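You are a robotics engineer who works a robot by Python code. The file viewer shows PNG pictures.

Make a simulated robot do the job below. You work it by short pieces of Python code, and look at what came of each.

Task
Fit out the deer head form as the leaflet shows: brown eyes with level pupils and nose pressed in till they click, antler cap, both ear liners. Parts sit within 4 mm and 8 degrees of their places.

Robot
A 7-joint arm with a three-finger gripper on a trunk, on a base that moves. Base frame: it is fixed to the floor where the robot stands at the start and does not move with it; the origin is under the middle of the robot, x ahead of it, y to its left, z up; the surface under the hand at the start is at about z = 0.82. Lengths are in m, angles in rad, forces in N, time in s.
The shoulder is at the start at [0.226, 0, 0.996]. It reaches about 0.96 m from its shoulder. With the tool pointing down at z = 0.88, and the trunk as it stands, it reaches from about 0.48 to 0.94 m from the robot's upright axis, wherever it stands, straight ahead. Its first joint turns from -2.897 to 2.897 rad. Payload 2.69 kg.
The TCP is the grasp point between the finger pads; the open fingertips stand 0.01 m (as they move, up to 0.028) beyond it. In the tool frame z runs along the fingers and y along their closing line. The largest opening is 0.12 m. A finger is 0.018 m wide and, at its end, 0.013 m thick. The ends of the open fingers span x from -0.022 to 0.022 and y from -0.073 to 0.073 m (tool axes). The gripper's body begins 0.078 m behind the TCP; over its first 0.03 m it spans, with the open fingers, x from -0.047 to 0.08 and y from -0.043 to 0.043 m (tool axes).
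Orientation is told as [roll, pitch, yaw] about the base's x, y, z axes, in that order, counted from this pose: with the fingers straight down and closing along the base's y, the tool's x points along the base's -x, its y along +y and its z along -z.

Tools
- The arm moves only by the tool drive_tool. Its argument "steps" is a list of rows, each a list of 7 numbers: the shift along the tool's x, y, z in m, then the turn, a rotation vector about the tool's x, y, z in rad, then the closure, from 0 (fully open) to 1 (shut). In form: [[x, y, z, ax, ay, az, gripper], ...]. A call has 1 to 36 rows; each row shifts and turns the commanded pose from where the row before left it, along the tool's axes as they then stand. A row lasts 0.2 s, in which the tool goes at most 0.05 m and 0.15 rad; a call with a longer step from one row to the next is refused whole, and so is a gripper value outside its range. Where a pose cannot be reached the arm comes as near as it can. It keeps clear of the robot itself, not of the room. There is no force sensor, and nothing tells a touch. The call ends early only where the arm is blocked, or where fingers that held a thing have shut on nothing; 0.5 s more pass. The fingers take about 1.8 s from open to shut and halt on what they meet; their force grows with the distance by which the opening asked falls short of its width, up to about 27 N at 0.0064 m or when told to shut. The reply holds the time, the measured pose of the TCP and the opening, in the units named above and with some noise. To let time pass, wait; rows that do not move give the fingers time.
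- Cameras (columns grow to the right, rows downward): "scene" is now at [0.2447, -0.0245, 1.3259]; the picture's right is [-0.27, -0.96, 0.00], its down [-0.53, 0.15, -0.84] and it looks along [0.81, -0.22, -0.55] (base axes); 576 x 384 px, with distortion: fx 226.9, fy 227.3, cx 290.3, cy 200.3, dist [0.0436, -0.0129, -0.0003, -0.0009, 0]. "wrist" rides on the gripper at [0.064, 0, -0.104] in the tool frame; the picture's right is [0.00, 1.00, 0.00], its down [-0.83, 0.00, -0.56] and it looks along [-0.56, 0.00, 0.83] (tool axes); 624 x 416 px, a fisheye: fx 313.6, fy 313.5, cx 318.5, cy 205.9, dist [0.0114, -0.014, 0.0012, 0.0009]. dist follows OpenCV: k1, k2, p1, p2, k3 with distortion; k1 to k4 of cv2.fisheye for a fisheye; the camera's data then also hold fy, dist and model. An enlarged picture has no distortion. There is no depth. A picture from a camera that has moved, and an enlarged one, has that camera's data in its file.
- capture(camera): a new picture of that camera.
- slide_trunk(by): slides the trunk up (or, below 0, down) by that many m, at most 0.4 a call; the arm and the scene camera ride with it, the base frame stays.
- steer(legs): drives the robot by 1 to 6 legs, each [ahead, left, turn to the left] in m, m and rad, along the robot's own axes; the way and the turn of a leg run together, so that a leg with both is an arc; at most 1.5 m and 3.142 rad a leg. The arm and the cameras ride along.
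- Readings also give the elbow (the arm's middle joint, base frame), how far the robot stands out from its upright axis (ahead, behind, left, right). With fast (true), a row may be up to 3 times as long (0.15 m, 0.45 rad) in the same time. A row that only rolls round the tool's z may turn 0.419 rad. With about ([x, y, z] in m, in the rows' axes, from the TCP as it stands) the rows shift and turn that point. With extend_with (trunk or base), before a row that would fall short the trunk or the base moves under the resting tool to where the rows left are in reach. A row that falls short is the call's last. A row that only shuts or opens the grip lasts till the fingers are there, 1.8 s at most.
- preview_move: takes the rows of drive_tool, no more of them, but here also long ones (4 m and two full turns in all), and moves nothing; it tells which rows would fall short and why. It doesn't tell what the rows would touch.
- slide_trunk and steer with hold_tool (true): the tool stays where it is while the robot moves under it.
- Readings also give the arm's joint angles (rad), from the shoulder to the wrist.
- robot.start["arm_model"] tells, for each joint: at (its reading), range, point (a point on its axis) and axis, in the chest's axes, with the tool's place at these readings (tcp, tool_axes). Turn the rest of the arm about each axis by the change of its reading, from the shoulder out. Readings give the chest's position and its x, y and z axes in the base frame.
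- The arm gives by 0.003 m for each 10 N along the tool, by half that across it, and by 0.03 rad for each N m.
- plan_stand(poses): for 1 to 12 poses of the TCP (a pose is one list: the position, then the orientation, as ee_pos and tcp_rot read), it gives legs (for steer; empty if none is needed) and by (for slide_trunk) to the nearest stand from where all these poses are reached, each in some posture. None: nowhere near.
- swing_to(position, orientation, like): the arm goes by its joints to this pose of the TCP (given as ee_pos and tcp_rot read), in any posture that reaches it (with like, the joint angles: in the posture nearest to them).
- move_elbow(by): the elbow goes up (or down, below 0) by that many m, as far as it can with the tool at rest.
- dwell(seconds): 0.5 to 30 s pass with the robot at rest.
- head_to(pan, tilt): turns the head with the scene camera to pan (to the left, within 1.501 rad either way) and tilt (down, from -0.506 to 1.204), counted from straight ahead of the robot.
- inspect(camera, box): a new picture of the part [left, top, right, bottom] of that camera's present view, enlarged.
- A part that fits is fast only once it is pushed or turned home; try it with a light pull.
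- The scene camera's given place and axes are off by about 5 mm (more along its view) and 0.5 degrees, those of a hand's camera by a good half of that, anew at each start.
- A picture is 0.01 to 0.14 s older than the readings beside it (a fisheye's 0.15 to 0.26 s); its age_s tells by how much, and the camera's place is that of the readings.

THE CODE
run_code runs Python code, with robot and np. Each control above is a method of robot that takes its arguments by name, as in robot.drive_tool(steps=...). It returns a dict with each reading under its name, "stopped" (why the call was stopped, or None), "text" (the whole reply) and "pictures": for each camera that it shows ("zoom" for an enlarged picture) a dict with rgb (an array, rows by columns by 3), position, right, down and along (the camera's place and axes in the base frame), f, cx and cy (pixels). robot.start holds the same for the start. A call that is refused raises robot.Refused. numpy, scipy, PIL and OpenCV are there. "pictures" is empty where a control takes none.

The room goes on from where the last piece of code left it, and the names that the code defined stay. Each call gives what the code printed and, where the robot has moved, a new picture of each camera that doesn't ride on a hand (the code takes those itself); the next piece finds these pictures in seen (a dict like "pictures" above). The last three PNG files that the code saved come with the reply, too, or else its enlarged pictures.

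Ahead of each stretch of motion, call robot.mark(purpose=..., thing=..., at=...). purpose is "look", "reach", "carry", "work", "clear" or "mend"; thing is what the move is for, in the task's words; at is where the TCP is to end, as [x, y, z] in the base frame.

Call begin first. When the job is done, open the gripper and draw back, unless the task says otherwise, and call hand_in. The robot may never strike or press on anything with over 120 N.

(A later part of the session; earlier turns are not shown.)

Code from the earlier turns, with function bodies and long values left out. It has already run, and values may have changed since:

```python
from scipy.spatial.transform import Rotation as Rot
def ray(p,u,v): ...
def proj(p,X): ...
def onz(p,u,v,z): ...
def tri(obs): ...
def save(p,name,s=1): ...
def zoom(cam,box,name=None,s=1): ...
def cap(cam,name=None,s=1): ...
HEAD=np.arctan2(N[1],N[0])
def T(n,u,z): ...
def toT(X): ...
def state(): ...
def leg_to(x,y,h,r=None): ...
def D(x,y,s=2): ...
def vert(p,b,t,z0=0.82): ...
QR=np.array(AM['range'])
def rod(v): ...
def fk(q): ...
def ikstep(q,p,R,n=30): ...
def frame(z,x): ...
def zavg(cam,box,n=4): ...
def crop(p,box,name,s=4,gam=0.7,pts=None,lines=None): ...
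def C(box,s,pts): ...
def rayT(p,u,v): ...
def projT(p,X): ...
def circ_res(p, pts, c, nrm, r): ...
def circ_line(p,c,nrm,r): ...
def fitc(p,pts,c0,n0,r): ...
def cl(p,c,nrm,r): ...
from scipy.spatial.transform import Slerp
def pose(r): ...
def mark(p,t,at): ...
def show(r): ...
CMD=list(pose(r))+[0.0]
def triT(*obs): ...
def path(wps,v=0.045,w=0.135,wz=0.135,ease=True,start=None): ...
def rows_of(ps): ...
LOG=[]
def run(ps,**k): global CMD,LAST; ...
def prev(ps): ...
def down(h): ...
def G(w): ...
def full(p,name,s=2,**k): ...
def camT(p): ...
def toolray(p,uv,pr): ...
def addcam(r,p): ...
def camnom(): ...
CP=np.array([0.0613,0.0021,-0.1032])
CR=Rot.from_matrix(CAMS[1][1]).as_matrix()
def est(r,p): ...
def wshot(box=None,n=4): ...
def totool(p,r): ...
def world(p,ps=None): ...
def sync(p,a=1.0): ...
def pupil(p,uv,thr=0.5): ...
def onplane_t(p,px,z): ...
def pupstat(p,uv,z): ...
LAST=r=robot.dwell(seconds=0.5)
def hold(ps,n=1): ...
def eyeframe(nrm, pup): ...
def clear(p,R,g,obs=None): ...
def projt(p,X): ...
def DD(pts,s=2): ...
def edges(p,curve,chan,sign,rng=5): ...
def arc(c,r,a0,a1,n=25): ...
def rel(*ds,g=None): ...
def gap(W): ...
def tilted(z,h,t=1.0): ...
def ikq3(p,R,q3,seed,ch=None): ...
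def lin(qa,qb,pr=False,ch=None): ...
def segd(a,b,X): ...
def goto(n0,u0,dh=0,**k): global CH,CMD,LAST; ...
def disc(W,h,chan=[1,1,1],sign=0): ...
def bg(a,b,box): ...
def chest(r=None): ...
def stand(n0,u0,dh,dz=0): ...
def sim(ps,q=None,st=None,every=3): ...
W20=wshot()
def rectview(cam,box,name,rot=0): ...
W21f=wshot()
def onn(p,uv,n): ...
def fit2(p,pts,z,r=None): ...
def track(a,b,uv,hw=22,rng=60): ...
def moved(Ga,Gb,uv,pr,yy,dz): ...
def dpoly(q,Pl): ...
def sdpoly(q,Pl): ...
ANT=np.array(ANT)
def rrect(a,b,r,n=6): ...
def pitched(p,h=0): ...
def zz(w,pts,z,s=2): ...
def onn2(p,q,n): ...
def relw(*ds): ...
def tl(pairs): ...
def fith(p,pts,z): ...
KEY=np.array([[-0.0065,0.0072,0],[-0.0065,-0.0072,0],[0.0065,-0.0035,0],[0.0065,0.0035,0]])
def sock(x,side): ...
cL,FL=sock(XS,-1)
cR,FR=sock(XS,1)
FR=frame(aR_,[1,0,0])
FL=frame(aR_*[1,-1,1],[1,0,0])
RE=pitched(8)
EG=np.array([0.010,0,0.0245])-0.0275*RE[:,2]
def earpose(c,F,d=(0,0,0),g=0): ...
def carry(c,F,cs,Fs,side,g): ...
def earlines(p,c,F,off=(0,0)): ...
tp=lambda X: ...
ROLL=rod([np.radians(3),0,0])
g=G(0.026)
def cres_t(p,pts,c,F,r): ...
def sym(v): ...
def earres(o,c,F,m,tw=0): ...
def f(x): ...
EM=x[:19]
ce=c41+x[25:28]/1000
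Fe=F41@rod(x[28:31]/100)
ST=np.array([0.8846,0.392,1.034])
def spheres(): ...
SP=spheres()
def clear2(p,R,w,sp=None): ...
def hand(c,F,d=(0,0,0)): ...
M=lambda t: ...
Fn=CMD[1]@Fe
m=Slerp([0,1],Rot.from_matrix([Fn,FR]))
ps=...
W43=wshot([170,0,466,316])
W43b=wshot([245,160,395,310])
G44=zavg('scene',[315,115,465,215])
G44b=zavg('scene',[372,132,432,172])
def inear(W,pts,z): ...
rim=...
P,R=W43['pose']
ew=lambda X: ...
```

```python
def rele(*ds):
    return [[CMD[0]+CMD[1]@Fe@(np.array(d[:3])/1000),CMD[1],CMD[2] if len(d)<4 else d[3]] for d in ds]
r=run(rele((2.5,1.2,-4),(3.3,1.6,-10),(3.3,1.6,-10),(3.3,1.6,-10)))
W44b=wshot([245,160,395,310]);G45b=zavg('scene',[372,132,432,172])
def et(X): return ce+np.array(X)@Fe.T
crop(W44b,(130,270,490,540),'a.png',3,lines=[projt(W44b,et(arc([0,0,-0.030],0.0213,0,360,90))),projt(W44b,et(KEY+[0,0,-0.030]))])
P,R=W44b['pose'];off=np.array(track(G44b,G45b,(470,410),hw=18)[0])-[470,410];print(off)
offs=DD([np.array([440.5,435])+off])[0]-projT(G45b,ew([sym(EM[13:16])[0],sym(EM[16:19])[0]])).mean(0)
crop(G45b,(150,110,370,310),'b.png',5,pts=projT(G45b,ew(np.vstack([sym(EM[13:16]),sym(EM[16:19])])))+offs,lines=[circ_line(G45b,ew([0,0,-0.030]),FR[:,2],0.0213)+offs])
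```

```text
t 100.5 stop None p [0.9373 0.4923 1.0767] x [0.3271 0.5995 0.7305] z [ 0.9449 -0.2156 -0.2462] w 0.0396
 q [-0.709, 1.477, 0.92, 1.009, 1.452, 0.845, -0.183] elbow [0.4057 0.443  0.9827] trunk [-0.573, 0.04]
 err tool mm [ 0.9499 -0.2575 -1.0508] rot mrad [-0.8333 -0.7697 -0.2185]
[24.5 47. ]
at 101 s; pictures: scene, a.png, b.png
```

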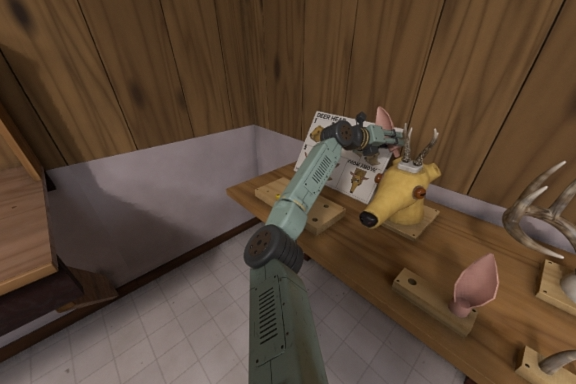

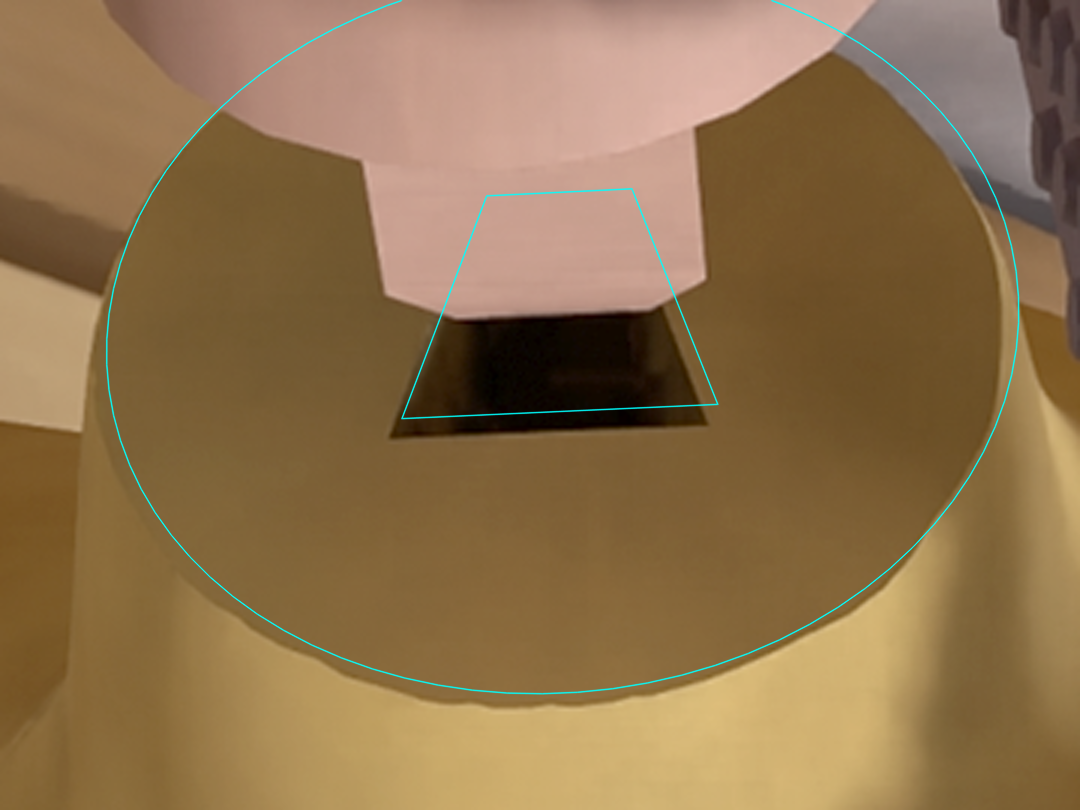

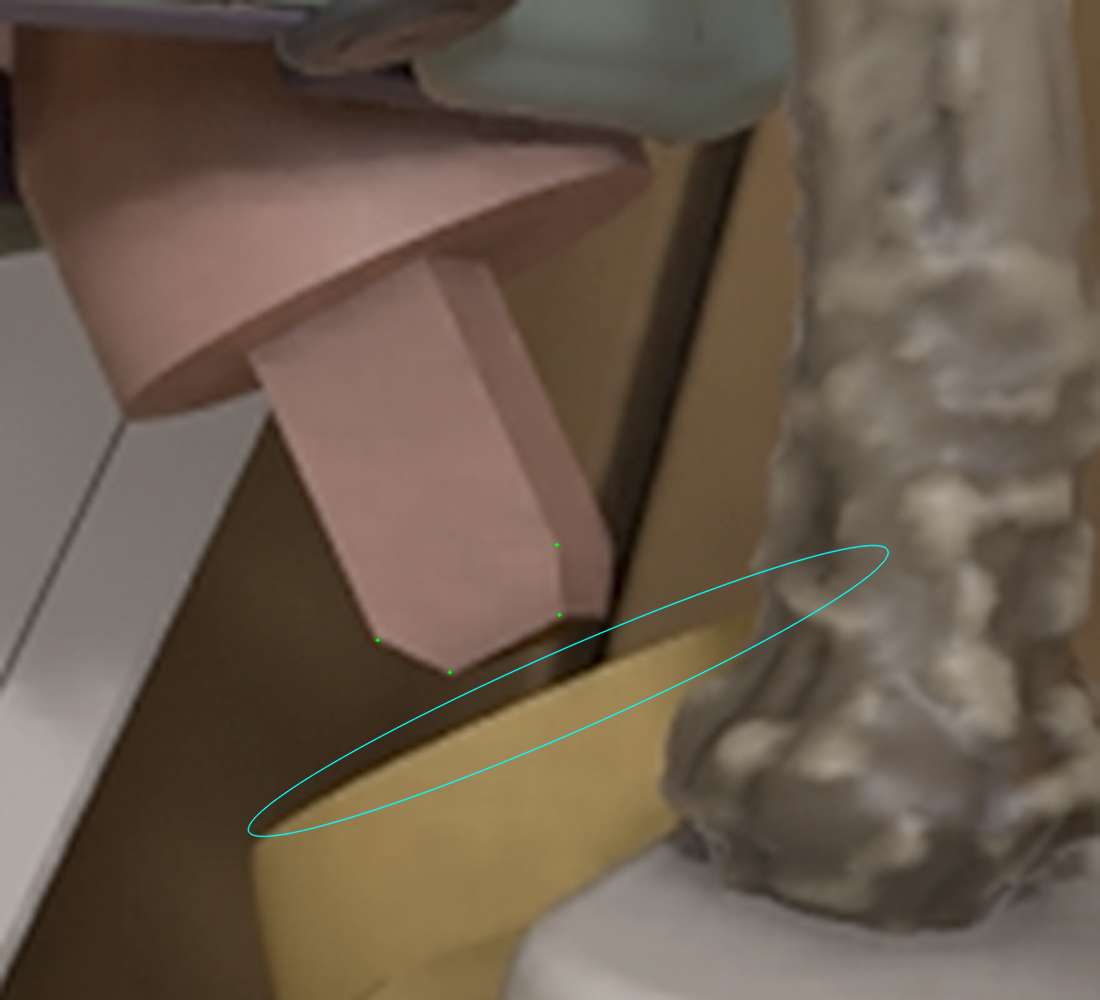

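```python
mark('work','ear liner',hand(cR,FR)[0])
pfree=pose(LAST)[0];Fw=CMD[1]@Fe
r=run(rele(*[(0.1,0.6,-k) for k in (3,7,11,16,22,28,32,34,34)]))
print('adv',1000*Fw.T@(pose(r)[0]-pfree))
W45b=wshot([245,160,395,310]);G46b=zavg('scene',[372,132,432,172])
full(W45b,'a.png',lines=[projt(W45b,et(arc([0,0,0],0.0213,0,360,90)))]);full(G46b,'b.png');print(bg(G45b,G46b,(330,150,576,384)))
```

```text
t 102.4 stop None p [0.9322 0.4703 1.0542] x [0.3211 0.5969 0.7352] z [ 0.9469 -0.2139 -0.2399] w 0.0396
 q [-0.757, 1.419, 0.97, 1.157, 1.515, 0.784, -0.279] elbow [0.3875 0.4507 0.9657] trunk [-0.573, 0.04]
 err tool mm [ 3.1469  0.0838 -1.0703] rot mrad [-3.4375  5.5462  4.8576]
adv [  0.4291   0.0749 -31.8646]
[1.26 0.35]
at 102 s; pictures: scene, a.png, b.png
```

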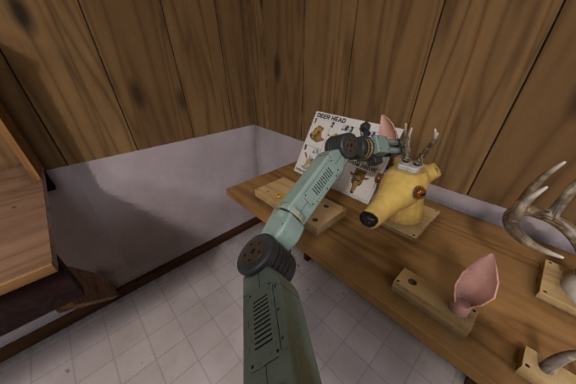

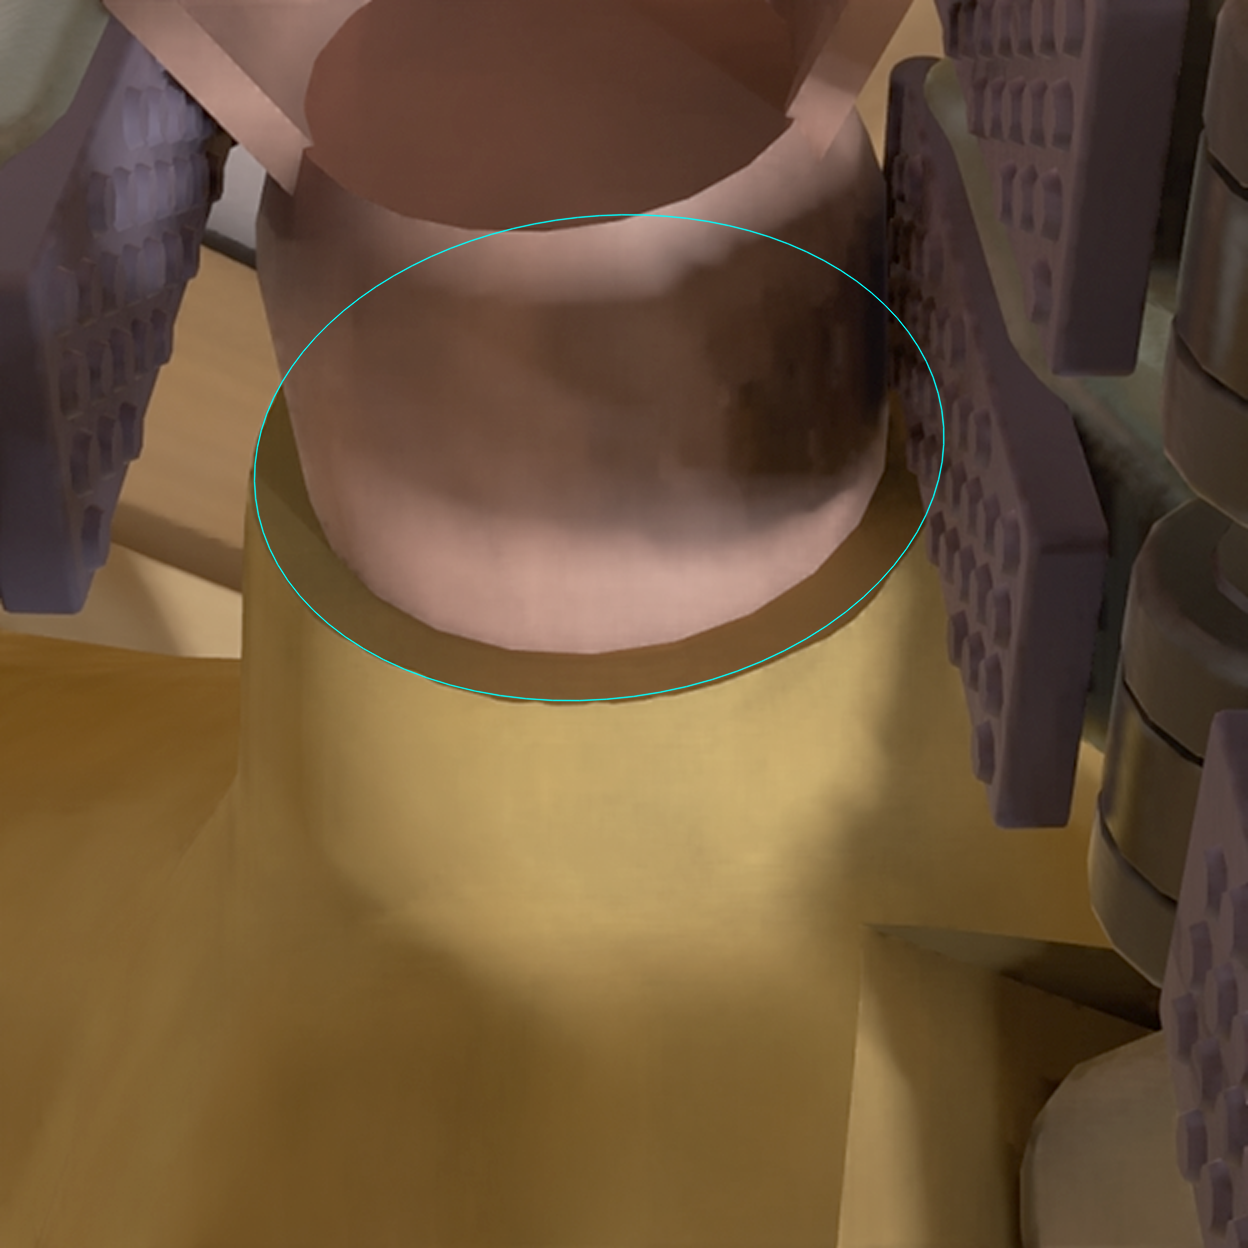

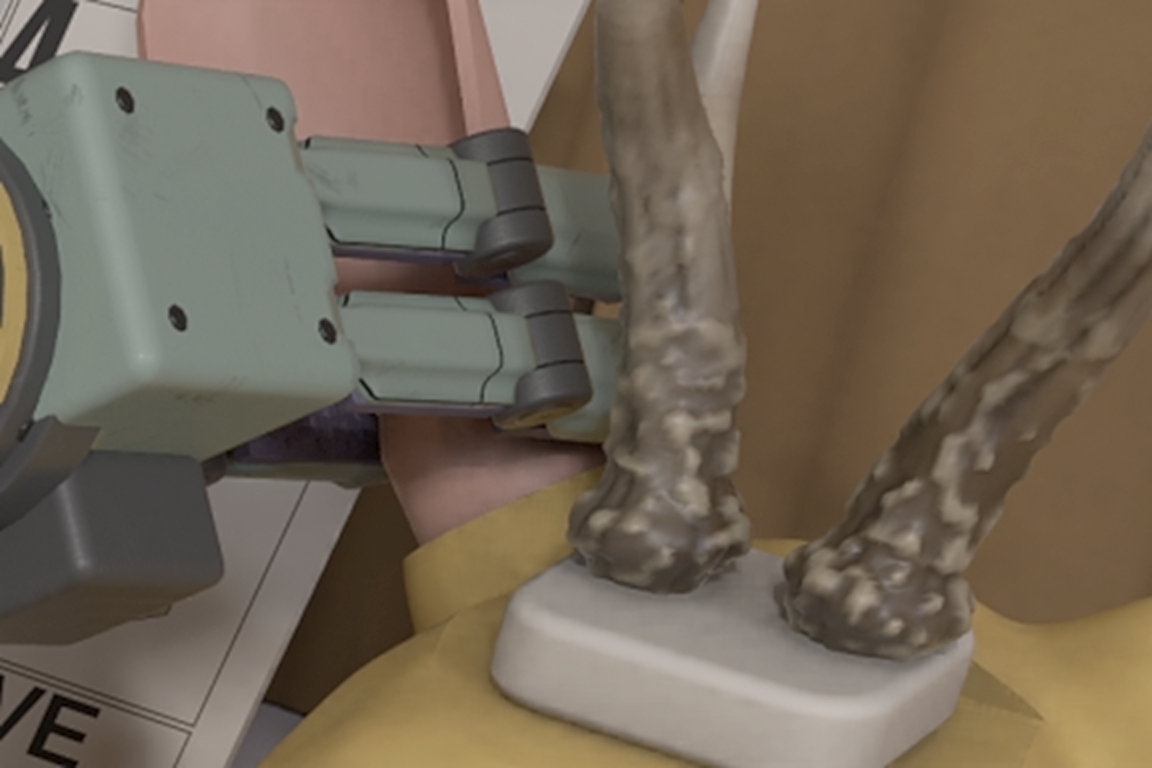

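```python
r=run(rele((0,0,-2.5),(0,0,-2.5),(0,0,-2.5),(0,0,1.5),(0,0,4),(0,0,4),(0,0,4)))
print('adv',1000*Fw.T@(pose(r)[0]-pfree))
W46b=wshot([245,160,395,310]);G47b=zavg('scene',[372,132,432,172]);print(bg(G45b,G47b,(330,150,576,384)))
crop(W46b,(100,150,500,420),'a.png',3,lines=[projt(W46b,et(arc([0,0,0],0.0213,0,360,90)))])
```

```text
t 103.9 stop None p [0.9328 0.4698 1.0552] x [0.3308 0.5991 0.7291] z [ 0.9436 -0.2177 -0.2493] w 0.0391
 q [-0.752, 1.428, 0.965, 1.141, 1.506, 0.798, -0.271] elbow [0.3878 0.4493 0.9642] trunk [-0.573, 0.04]
 err tool mm [-0.2074  1.4938 -0.0243] rot mrad [-0.4824 -4.6809 -0.8421]
adv [  0.9415  -1.0276 -31.4501]
[-0.77 -0.56]
at 104 s; pictures: scene, a.png
```

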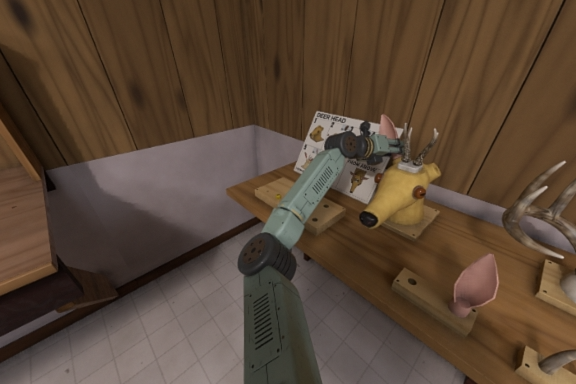

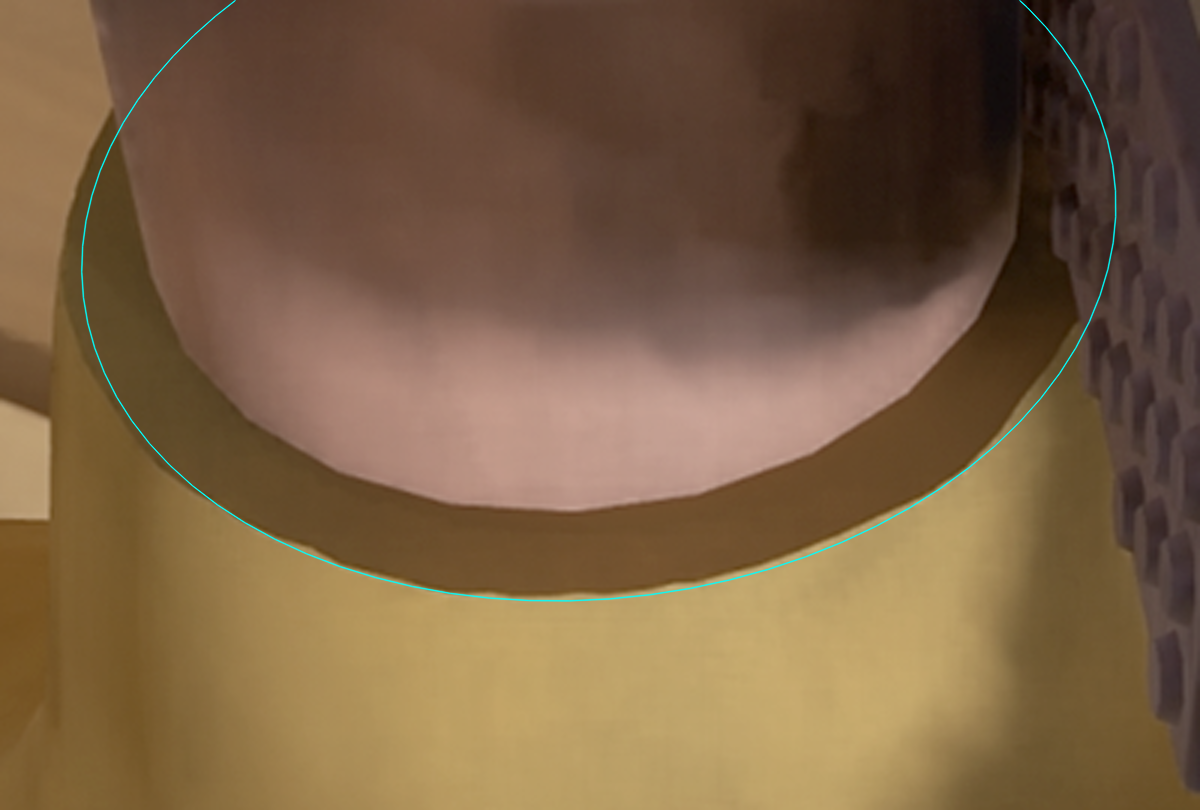

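```python
import inspect as I
ps=rele((0,0,-3),(0,0,-3),(0,0,-1.9))
mark('work','ear liner',ps[-1][0]);run(ps)
mark('clear','ear liner',CMD[0]-CMD[1][:,2]*0.06)
run(hold([[CMD[0],CMD[1],G(0.049)]],1))
W=wshot([170,0,466,316]);full(W,'a.png')
Wf=wshot();full(Wf,'b.png')
print(seen['scene']['position'])
S=cap('scene');uv=projT(S,cR[None]);print(uv)
```

```text
t 104.6 stop None p [0.932  0.4704 1.0549] x [0.3267 0.5973 0.7325] z [ 0.9451 -0.2151 -0.246 ] w 0.0391
 q [-0.756, 1.422, 0.97, 1.152, 1.513, 0.789, -0.279] elbow [0.3867 0.45   0.962 ] trunk [-0.573, 0.04]
 err tool mm [ 1.5825  0.6394 -1.1258] rot mrad [-0.566  -0.3215  2.8253]
t 105.6 stop None p [0.9325 0.4687 1.0541] x [0.3279 0.5966 0.7325] z [ 0.9447 -0.2155 -0.2473] w 0.0489
 q [-0.752, 1.424, 0.97, 1.148, 1.511, 0.791, -0.278] elbow [0.391  0.4485 0.9655] trunk [-0.573, 0.04]
 err tool mm [ 0.1063  1.487  -0.0663] rot mrad [-0.0293 -1.5896  3.3191]
[0.2718 0.0131 1.3257]
[[399.198  158.4768]]
at 106 s; pictures: scene, a.png, b.png
```

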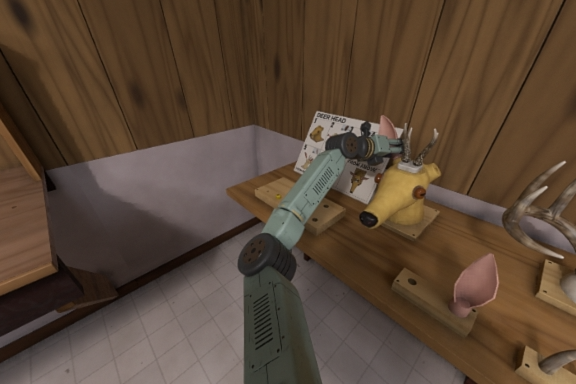

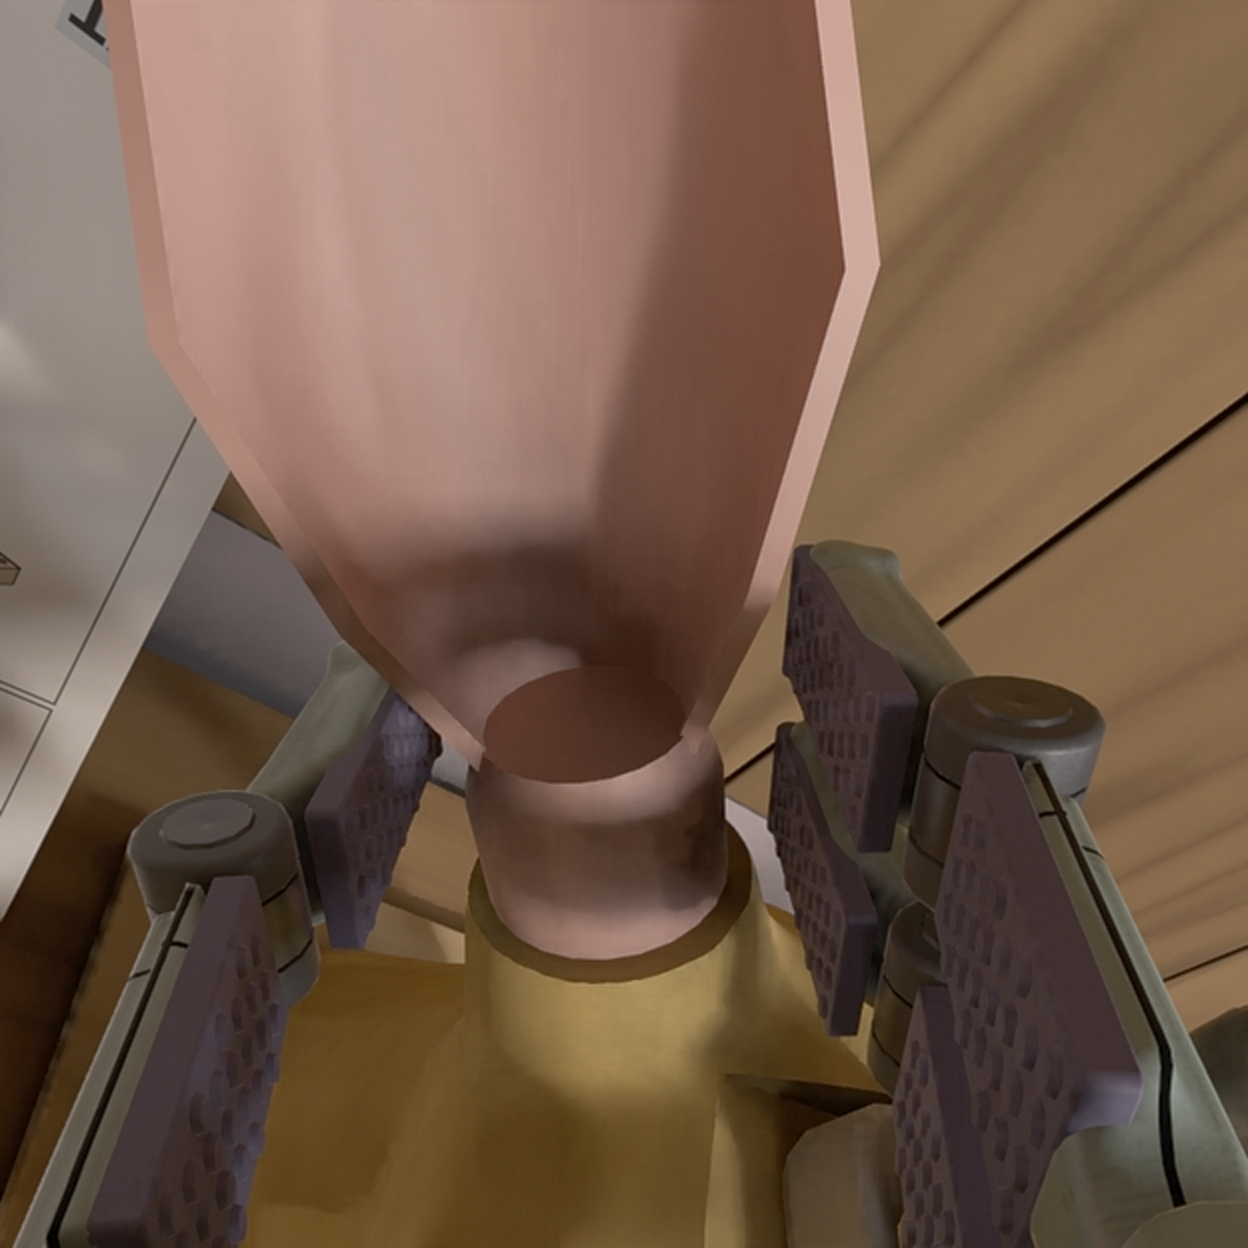

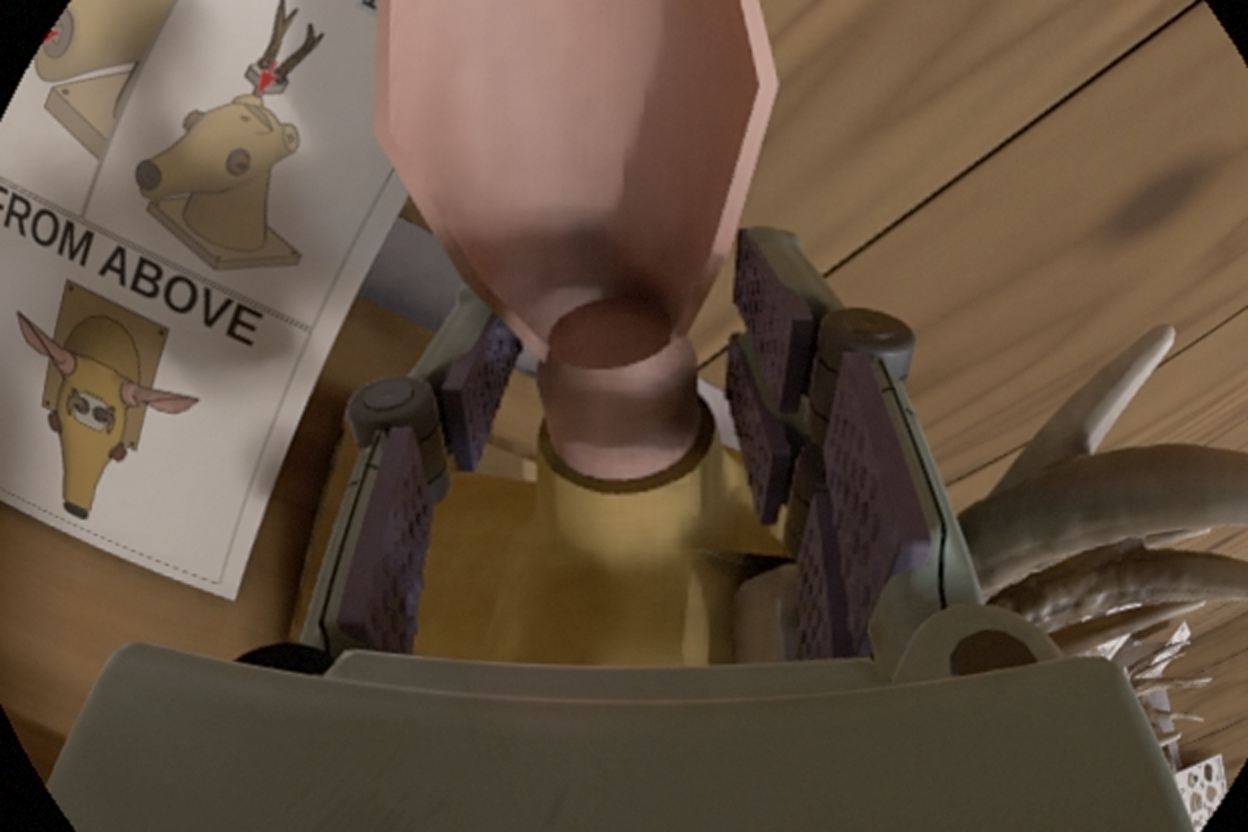

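```python
print([ (j['range']) for j in robot.start['arm_model']['joints']] if 'joints' in robot.start['arm_model'] else robot.start['arm_model'])
p0,R0,g0=CMD
for d in [0,0.01,0.02,0.03,0.045,0.06,0.08,0.1,0.13]:
    p=p0-R0[:,2]*d
    print(d,np.round(p,3),np.round(1000*clear2(p,R0,0.049),1))
EA2=np.array([0.671,0.1435,0.8505]);Y2=20;F2=rod([0,0,np.radians(Y2)])
print(hand(cL,FL),hand(cL,FL,(0,0,0.041)))
print(np.round(1000*clear2(*hand(cL,FL)[:2],0.039),1))
print(FL,FR)
```

```text
{'at': [-0.04136, 1.83766, 1.13254, 1.83993, 1.17688, 1.90101, 1.21684], 'range': [[-2.86234, 2.86234], [-1.15192, 2.16421], [-2.56563, 2.56563], [0.03491, 2.56563], [-2.86234, 2.86234], [-2.00713, 2.00713], [-3.00197, 3.00197]], 'point': [[0.1, 0.0, 0.1], [0.1, 0.0, 0.0], [0.2041, 0.0043, 0.0285], [0.4443, -0.0178, 0.1094], [0.4386, -0.1271, 0.1596], [0.3583, -0.3443, 0.239], [0.3583, -0.3443, 0.169]], 'axis': [[0.0, 0.0, -1.0], [0.0413, -0.9991, 0.0], [0.9638, 0.0398, 0.2638], [0.2562, -0.4141, -0.8734], [-0.328, -0.8872, 0.3244], [0.938, -0.3467, 0.0], [0.0, -0.0002, -1.0]], 'slides': [False, False, False, False, False, False, False], 'tcp': [0.3583, -0.3444, 0.0036], 'tool_axes': [[-1.0, 0.0002, 0.0], [0.0002, 1.0, -0.0002], [0.0, -0.0002, -1.0]]}
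0 [0.933 0.47  1.053] [36.4 18.2 63.4 13.6  8.6 51.2]
0.01 [0.923 0.472 1.056] [40.3 21.9 69.8 13.6  8.6 51.2]
0.02 [0.914 0.474 1.058] [44.2 27.4 73.8 13.6  8.6 51.2]
0.03 [0.904 0.476 1.06 ] [49.4 34.2 78.5 13.6 10.5 51.2]
0.045 [0.89  0.479 1.064] [58.9 46.  86.8 13.6 20.1 52. ]
0.06 [0.876 0.483 1.068] [70.  58.8 96.5 13.6 32.3 53.1]
0.08 [0.857 0.487 1.073] [ 86.2  76.9 111.   19.9  45.5  53.1]
0.1 [0.838 0.491 1.078] [103.5  91.9 126.8  35.   59.1  53.1]
0.13 [0.81  0.498 1.085] [127.4 112.5 152.1  55.1  80.2  59.6]
(array([0.9294, 0.3136, 1.0545]), array([[ 0.3264, -0.0092,  0.9452],
       [-0.7195, -0.6509,  0.2421],
       [ 0.613 , -0.7591, -0.2191]]), 0.7833333333333333) (array([0.9365, 0.2854, 1.0833]), array([[ 0.3264, -0.0092,  0.9452],
       [-0.7195, -0.6509,  0.2421],
       [ 0.613 , -0.7591, -0.2191]]), 0.7833333333333333)
[34.2 17.2 65.2 35.5 33.2 21.3]
[[ 0.9848  0.      0.1739]
 [ 0.1218  0.7137 -0.6898]
 [-0.1241  0.7005  0.7028]] [[ 0.9848  0.      0.1739]
 [-0.1218  0.7137  0.6898]
 [-0.1241 -0.7005  0.7028]]
at 106 s; pictures: none, as the robot has not moved
```

```python
def simq(ps,q,st):
    ch,Rz=st;Q=[];E=[];EL=[]
    for p,R,_ in ps:
        q,e=ikstep(q,Rz.T@(p-ch),Rz.T@R);Q.append(q);E.append(e);EL.append(Rz@fk(q)[2][3]+ch)
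    return np.array(Q),np.array(E),np.array(EL)
def marg(Q): return np.minimum(Q-QR[:,0],QR[:,1]-Q).min(0)
st0=chest();print(st0, LAST['robot x, y, heading'][2]-HEAD)
Rpre=F2@RE
sl=Slerp([0,1],Rot.from_matrix([R0,Rpre]))
res=[]
for (n0,u0,dh) in [(-0.04,-0.22,21),(-0.005,-0.22,21),(-0.005,-0.28,21),(-0.005,-0.34,21),(0.03,-0.32,21),(0.03,-0.38,21),(-0.04,-0.16,21),(-0.005,-0.28,35),(0.03,-0.36,35),(0.06,-0.40,35)]:
    st=stand(n0,u0,np.radians(dh))
    out=path([(p0-R0[:,2]*0.05,R0,g0),(p0-R0[:,2]*0.10,R0,g0),(np.array([0.74,0.50,1.08]),sl(0.4).as_matrix(),G(0.056)),(np.array([0.62,0.47,1.04]),sl(0.9).as_matrix(),G(0.056))])
    Q0,E0,EL0=simq(out,np.array(LAST['joint angles']),st0)
    pe,Re,_=out[-1];A=st[1]@st0[1].T
    s1=[st[0]+A@(pe-st0[0]),A@Re,G(0.056)]
    tg=earpose(EA2,F2,(-0.045,0,0.006),G(0.056));pg=EA2+F2@EG;Rg=F2@ROLL@RE
    ap=path([tg,(pg,Rg,g),(pg+[0,0,0.12],Rg,g)],start=s1)
    Q1,E1,EL1=simq(ap,Q0[-1],st)
    M=Slerp([0,1],Rot.from_matrix([Rg@Fe,FL]))
    ca=path([hand(np.array([0.76,0.25,1.05]),M(0.4).as_matrix()),hand(np.array([0.86,0.295,1.07]),M(0.9).as_matrix()),hand(cL,FL,(0,0,0.041)),hand(cL,FL)],start=ap[-1])
    Q2,E2,EL2=simq(ca,Q1[-1],st)
    sh=st[0]+st[1]@[0.1,0,0]
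    dw=lambda x:np.linalg.norm(x[0]-0.236*x[1][:,2]-sh)
    print((n0,u0,dh),'start',np.round(s1[0],3),'dw',round(dw(tg),3),round(dw(ca[-1]),3),'err',E0.max().round(4),E1.max().round(4),E2.max().round(4))
    print('   m',marg(Q0).round(2),marg(Q1).round(2),marg(Q2).round(2));print('   q',Q1[-8].round(2),Q2[-1].round(2),'elb',EL1[EL1[:,2].argmin()].round(3),EL2[-1].round(3))
```

```text
(array([0.1136, 0.102 , 0.9958]), array([[ 0.9324, -0.3613,  0.    ],
       [ 0.3613,  0.9324,  0.    ],
       [ 0.    ,  0.    ,  1.    ]])) 0.36971032958188105
(-0.04, -0.22, 21) start [0.585 0.191 1.04 ] dw 0.297 0.675 err 0.0 0.0001 0.0
   m [1.23 0.75 1.42 0.2  0.56 1.09 2.24] [1.16 0.57 1.   0.05 0.   0.92 1.66] [1.39 0.01 0.38 0.24 0.04 1.16 1.5 ]
   q [-1.68  1.    1.44  2.51  2.71  0.94 -0.77] [-0.66  2.01  2.14  0.93  0.58  0.09  1.2 ] elb [ 0.176 -0.008  0.659] [0.369 0.132 1.132]
(-0.005, -0.22, 21) start [0.62  0.191 1.04 ] dw 0.272 0.647 err 0.0 0.0001 0.0001
   m [1.23 0.75 1.42 0.2  0.56 1.09 2.24] [1.01 0.69 0.91 0.   0.01 0.99 1.8 ] [1.31 0.01 0.27 0.16 0.12 1.13 1.79]
   q [-1.73  1.    1.45  2.54  2.68  0.93 -0.75] [-0.71  2.15  2.3   1.12  1.67 -0.07 -0.06] elb [0.145 0.036 0.685] [0.377 0.125 1.174]
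(-0.005, -0.28, 21) start [0.62  0.131 1.04 ] dw 0.315 0.686 err 0.0 0.0001 0.0001
   m [1.23 0.75 1.42 0.2  0.56 1.09 2.24] [1.02 0.96 0.97 0.12 0.08 1.1  2.24] [1.32 0.3  1.   0.29 0.32 1.14 1.95]
   q [-1.77  1.01  1.44  2.44  2.6   0.82 -0.67] [-0.79  1.7   1.46  0.84  1.4   0.39  1.05] elb [0.103 0.051 0.755] [0.38  0.114 1.045]
(-0.005, -0.34, 21) start [0.62  0.071 1.04 ] dw 0.363 0.727 err 0.0 0.0 0.0044
   m [1.23 0.75 1.42 0.2  0.56 1.09 2.24] [1.03 0.96 1.03 0.19 0.22 1.12 2.27] [1.3  0.43 1.16 0.16 0.45 1.26 1.31]
   q [-1.78  1.04  1.41  2.35  2.5   0.74 -0.6 ] [-0.56  1.65  1.08  0.29  1.25  0.6   1.66] elb [0.089 0.014 0.79 ] [0.445 0.008 1.041]
(0.03, -0.32, 21) start [0.655 0.091 1.04 ] dw 0.329 0.689 err 0.0 0.0 0.0001
   m [1.23 0.75 1.42 0.2  0.56 1.09 2.24] [0.9  0.96 0.97 0.13 0.24 1.12 2.28] [1.21 0.43 1.18 0.32 0.48 1.22 1.78]
   q [-1.87  1.03  1.43  2.43  2.46  0.75 -0.57] [-0.84  1.62  1.28  0.81  1.4   0.49  1.22] elb [0.093 0.011 0.781] [0.399 0.085 1.025]
(0.03, -0.38, 21) start [0.655 0.031 1.04 ] dw 0.382 0.733 err 0.0 0.0 0.0203
   m [1.23 0.75 1.42 0.2  0.56 1.09 2.24] [0.92 0.94 1.03 0.19 0.42 1.13 2.29] [1.2  0.44 1.24 0.01 0.63 1.31 1.13]
   q [-1.91  1.06  1.46  2.3   2.36  0.62 -0.44] [-0.66  1.6   0.97  0.4   1.34  0.65  1.66] elb [ 0.095 -0.027  0.807] [ 0.451 -0.006  1.025]
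(-0.04, -0.16, 21) start [0.585 0.251 1.04 ] dw 0.265 0.642 err 0.0 0.0492 0.1745
   m [1.23 0.75 1.42 0.2  0.56 1.09 2.24] [0.08 0.63 0.   0.   0.   0.5  2.16] [0.   0.   0.   0.13 0.   0.45 1.49]
   q [-1.61  0.85  1.5   2.57  2.86  1.08 -0.73] [-2.86 -1.15  2.56  1.27  2.86  1.11  1.51] elb [ 0.202 -0.058  0.636] [ 0.509 -0.03   0.876]
(-0.005, -0.28, 35) start [0.502 0.27  1.04 ] dw 0.298 0.674 err 0.0 0.0001 0.0001
   m [1.23 0.75 1.42 0.2  0.56 1.09 2.24] [1.24 0.62 0.99 0.   0.01 1.   1.73] [1.6  0.01 0.4  0.24 0.08 1.18 1.66]
   q [-1.56  0.87  1.55  2.56  2.84  0.97 -0.72] [-0.45  2.    2.1   0.93  0.56  0.11  1.25] elb [0.154 0.026 0.681] [0.37  0.127 1.128]
(0.03, -0.36, 35) start [0.537 0.19  1.04 ] dw 0.335 0.701 err 0.0 0.0 0.0001
   m [1.23 0.75 1.42 0.2  0.56 1.09 2.24] [1.18 0.95 0.97 0.11 0.14 1.1  2.25] [1.52 0.32 1.04 0.35 0.39 1.23 1.71]
   q [-1.68  0.99  1.51  2.44  2.63  0.77 -0.65] [-0.51  1.65  1.33  0.69  1.3   0.47  1.29] elb [0.095 0.035 0.782] [0.401 0.077 1.034]
(0.06, -0.4, 35) start [0.567 0.15  1.04 ] dw 0.355 0.709 err 0.0 0.0001 0.0001
   m [1.23 0.75 1.42 0.2  0.56 1.09 2.24] [1.11 0.94 0.99 0.16 0.31 1.12 2.27] [1.42 0.42 1.16 0.4  0.55 1.33 1.51]
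   q [-1.73  1.05  1.44  2.4   2.48  0.73 -0.59] [-0.52  1.62  1.19  0.59  1.26  0.57  1.49] elb [ 0.089 -0.007  0.803] [0.429 0.04  1.027]
at 106 s; pictures: none, as the robot has not moved
```

```python
print(HEAD)
prevs=None
for c,r in LOG:
    b=r['robot x, y, heading'];x=np.round(np.r_[toT(np.array([b[0],b[1],0]))[:2],np.degrees(b[2]-HEAD)],2)
    if prevs is None or np.abs(x-prevs)[:2].max()>0.02: print(r.get('time'),x)
    prevs=x
print(LAST['text'])
p=robot.start['pictures']['scene']
full(p,'a.png',lines=[circ_line(p,np.array([0.03,-0.32,0]),np.array([0,0,1.]),0.40)])
```

```text
-0.672710329581881
10.7 [0.   0.38 0.44]
45.5 [-0.04 -0.11  0.16]
57.6 [-0.    0.03 21.18]
91.4 [-0.05  0.03 20.95]
99.6 [-0.    0.05 21.18]
time: 105.6
ee_pos: [1.0214, -0.2145, 1.0541]
tcp_rot: [1.199, 0.822, -2.746]
grip_width: 0.0489
joint angles: [-0.752, 1.424, 0.97, 1.148, 1.511, 0.791, -0.278]
elbow: [0.5853, 0.1071, 0.9655]
joints allow a turn about the tool's z of: [3.142, -2.793]
trunk travel left (down, up): [-0.573, 0.04]
robot x, y, heading: [0.0319, 0.0443, -0.303]
stands out: [1.061, 0.306, 0.306, 0.306]
chest position: [0.1524, 0.009, 0.9958]
chest axes: [[0.9541, -0.2995, 0.0], [0.2995, 0.9541, 0.0], [0.0, 0.0, 1.0]]
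head pan, tilt: [0.449, 0.578]
at 106 s; pictures: a.png
```

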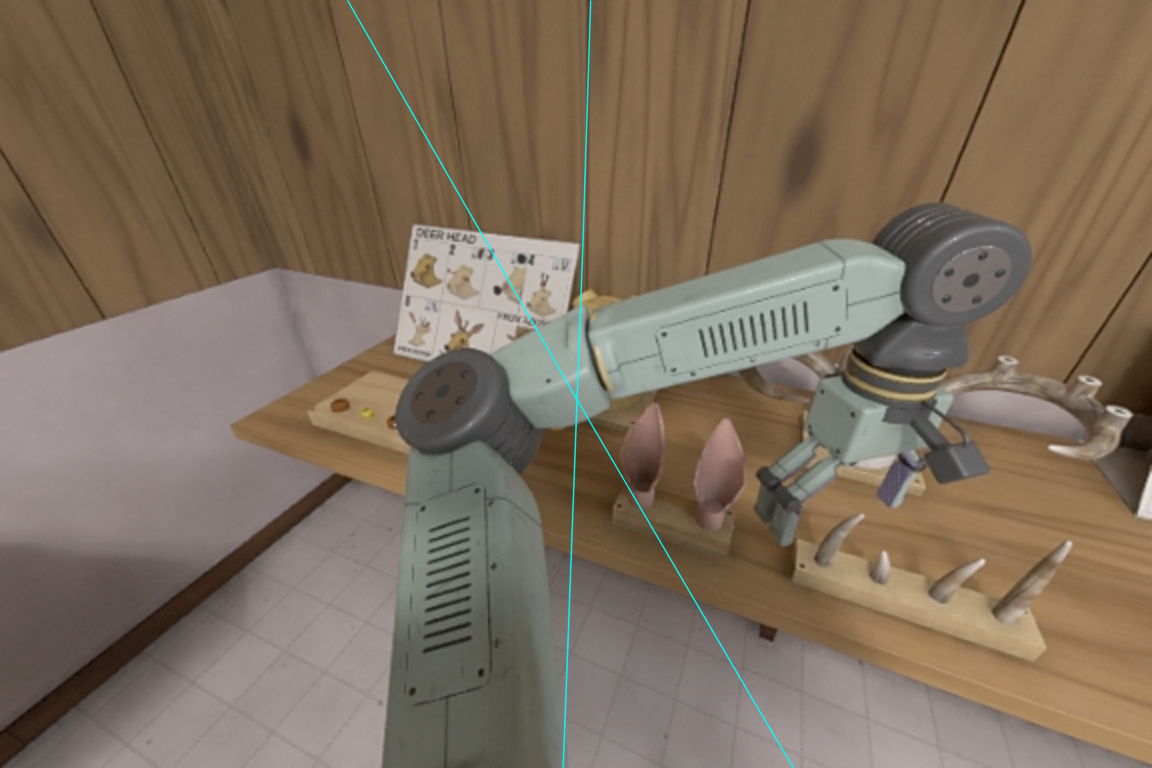

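```python
print(robot.start['pictures'].keys())
p=robot.start['pictures'].get('wrist')
if p is not None:
    full(p,'a.png',lines=[circ_line(p,np.array([0.03,-0.32,0]),np.array([0,0,1.]),0.35)])
p=robot.start['pictures']['scene']
print(zz(p,[(797,540),(793,570),(1043,640),(1030,610)],0.85))
```

```text
dict_keys(['scene', 'wrist'])
[[ 0.6856  0.0327  0.85  ]
 [ 0.6349  0.0361  0.85  ]
 [ 0.6483 -0.2035  0.85  ]
 [ 0.6848 -0.2033  0.85  ]]
at 106 s; pictures: a.png
```

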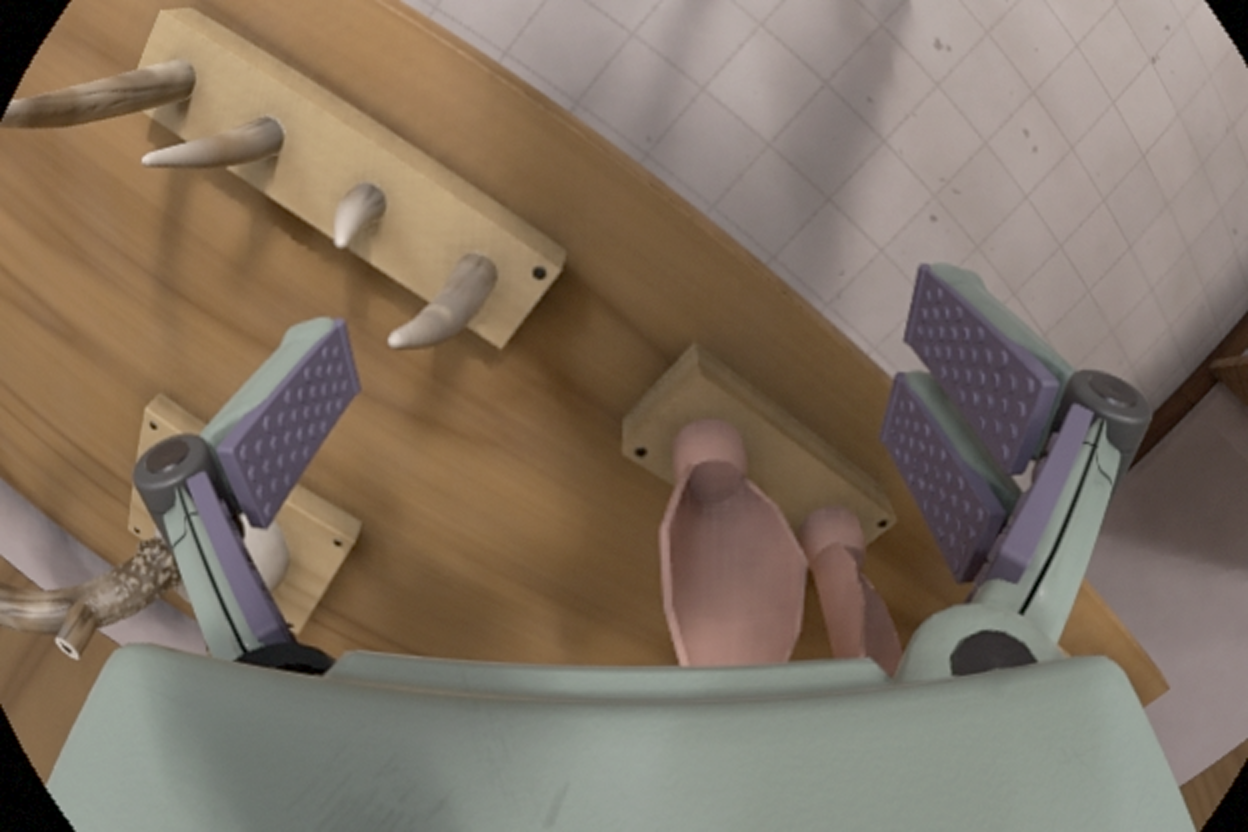

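```python
X=T(0.15,-0.58,0.1)
def vis(p):
    d=X-np.array(p['position']);z=d@p['along']
    return np.degrees(np.arctan2(d@p['right'],z)),np.degrees(np.arctan2(d@p['down'],z))
for k,v in list(globals().items()):
    if isinstance(v,dict) and 'rgb' in v and 'along' in v:
        try:
            a=vis(world(v) if 'pose' in v else v)
            if abs(a[0])<65 and abs(a[1])<55: print(k,np.round(a),v['rgb'].shape)
        except Exception as e: pass
for i,(c,r) in enumerate(LOG):
    for k,v in r['pictures'].items():
        a=vis(v)
        if abs(a[0])<65 and abs(a[1])<55: print(i,k,np.round(a))
print(len(LOG))
```

```text
W6 [ 64. -52.] (624, 624, 3)
w6 [ 64. -52.] (624, 624, 3)
W7 [ 64. -53.] (624, 624, 3)
W8 [ 65. -53.] (624, 624, 3)
W9 [ 64. -53.] (624, 624, 3)
W10 [ 65. -53.] (624, 624, 3)
W11 [ 65. -53.] (624, 624, 3)
W12 [-3. 26.] (624, 624, 3)
W13 [-3. 27.] (624, 624, 3)
W14 [-6. 27.] (624, 624, 3)
W20 [-29.  45.] (416, 624, 3)
L1 [-29.  45.] (624, 624, 3)
L2 [-29.  45.] (624, 624, 3)
W20n [-29.  45.] (624, 624, 3)
W21 [-21.  19.] (624, 624, 3)
W21f [-21.  19.] (416, 624, 3)
W21c [-21.  19.] (624, 624, 3)
W22 [-21.  20.] (624, 624, 3)
W23 [-20.  17.] (624, 624, 3)
W30 [49. 25.] (624, 624, 3)
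W31 [50. 27.] (624, 624, 3)
W32 [39. 24.] (624, 624, 3)
W32b [39. 24.] (624, 624, 3)
W32e [39. 24.] (624, 624, 3)
W32l [39. 24.] (624, 624, 3)
W32r [39. 24.] (624, 624, 3)
W33 [39. 26.] (624, 624, 3)
we [39. 24.] (624, 624, 3)
w3 [39. 26.] (624, 624, 3)
W34 [39. 27.] (624, 624, 3)
W37 [39. 27.] (624, 624, 3)
52
at 106 s; pictures: none, as the robot has not moved
```

```python
p=world(W21f)
full(p,'a.png',lines=[circ_line(p,np.array([0.03,-0.32,0]),np.array([0,0,1.]),0.35)])
p=world(W20)
full(p,'b.png',lines=[circ_line(p,np.array([0.03,-0.32,0]),np.array([0,0,1.]),0.35)])
```

```text
at 106 s; pictures: a.png, b.png
```

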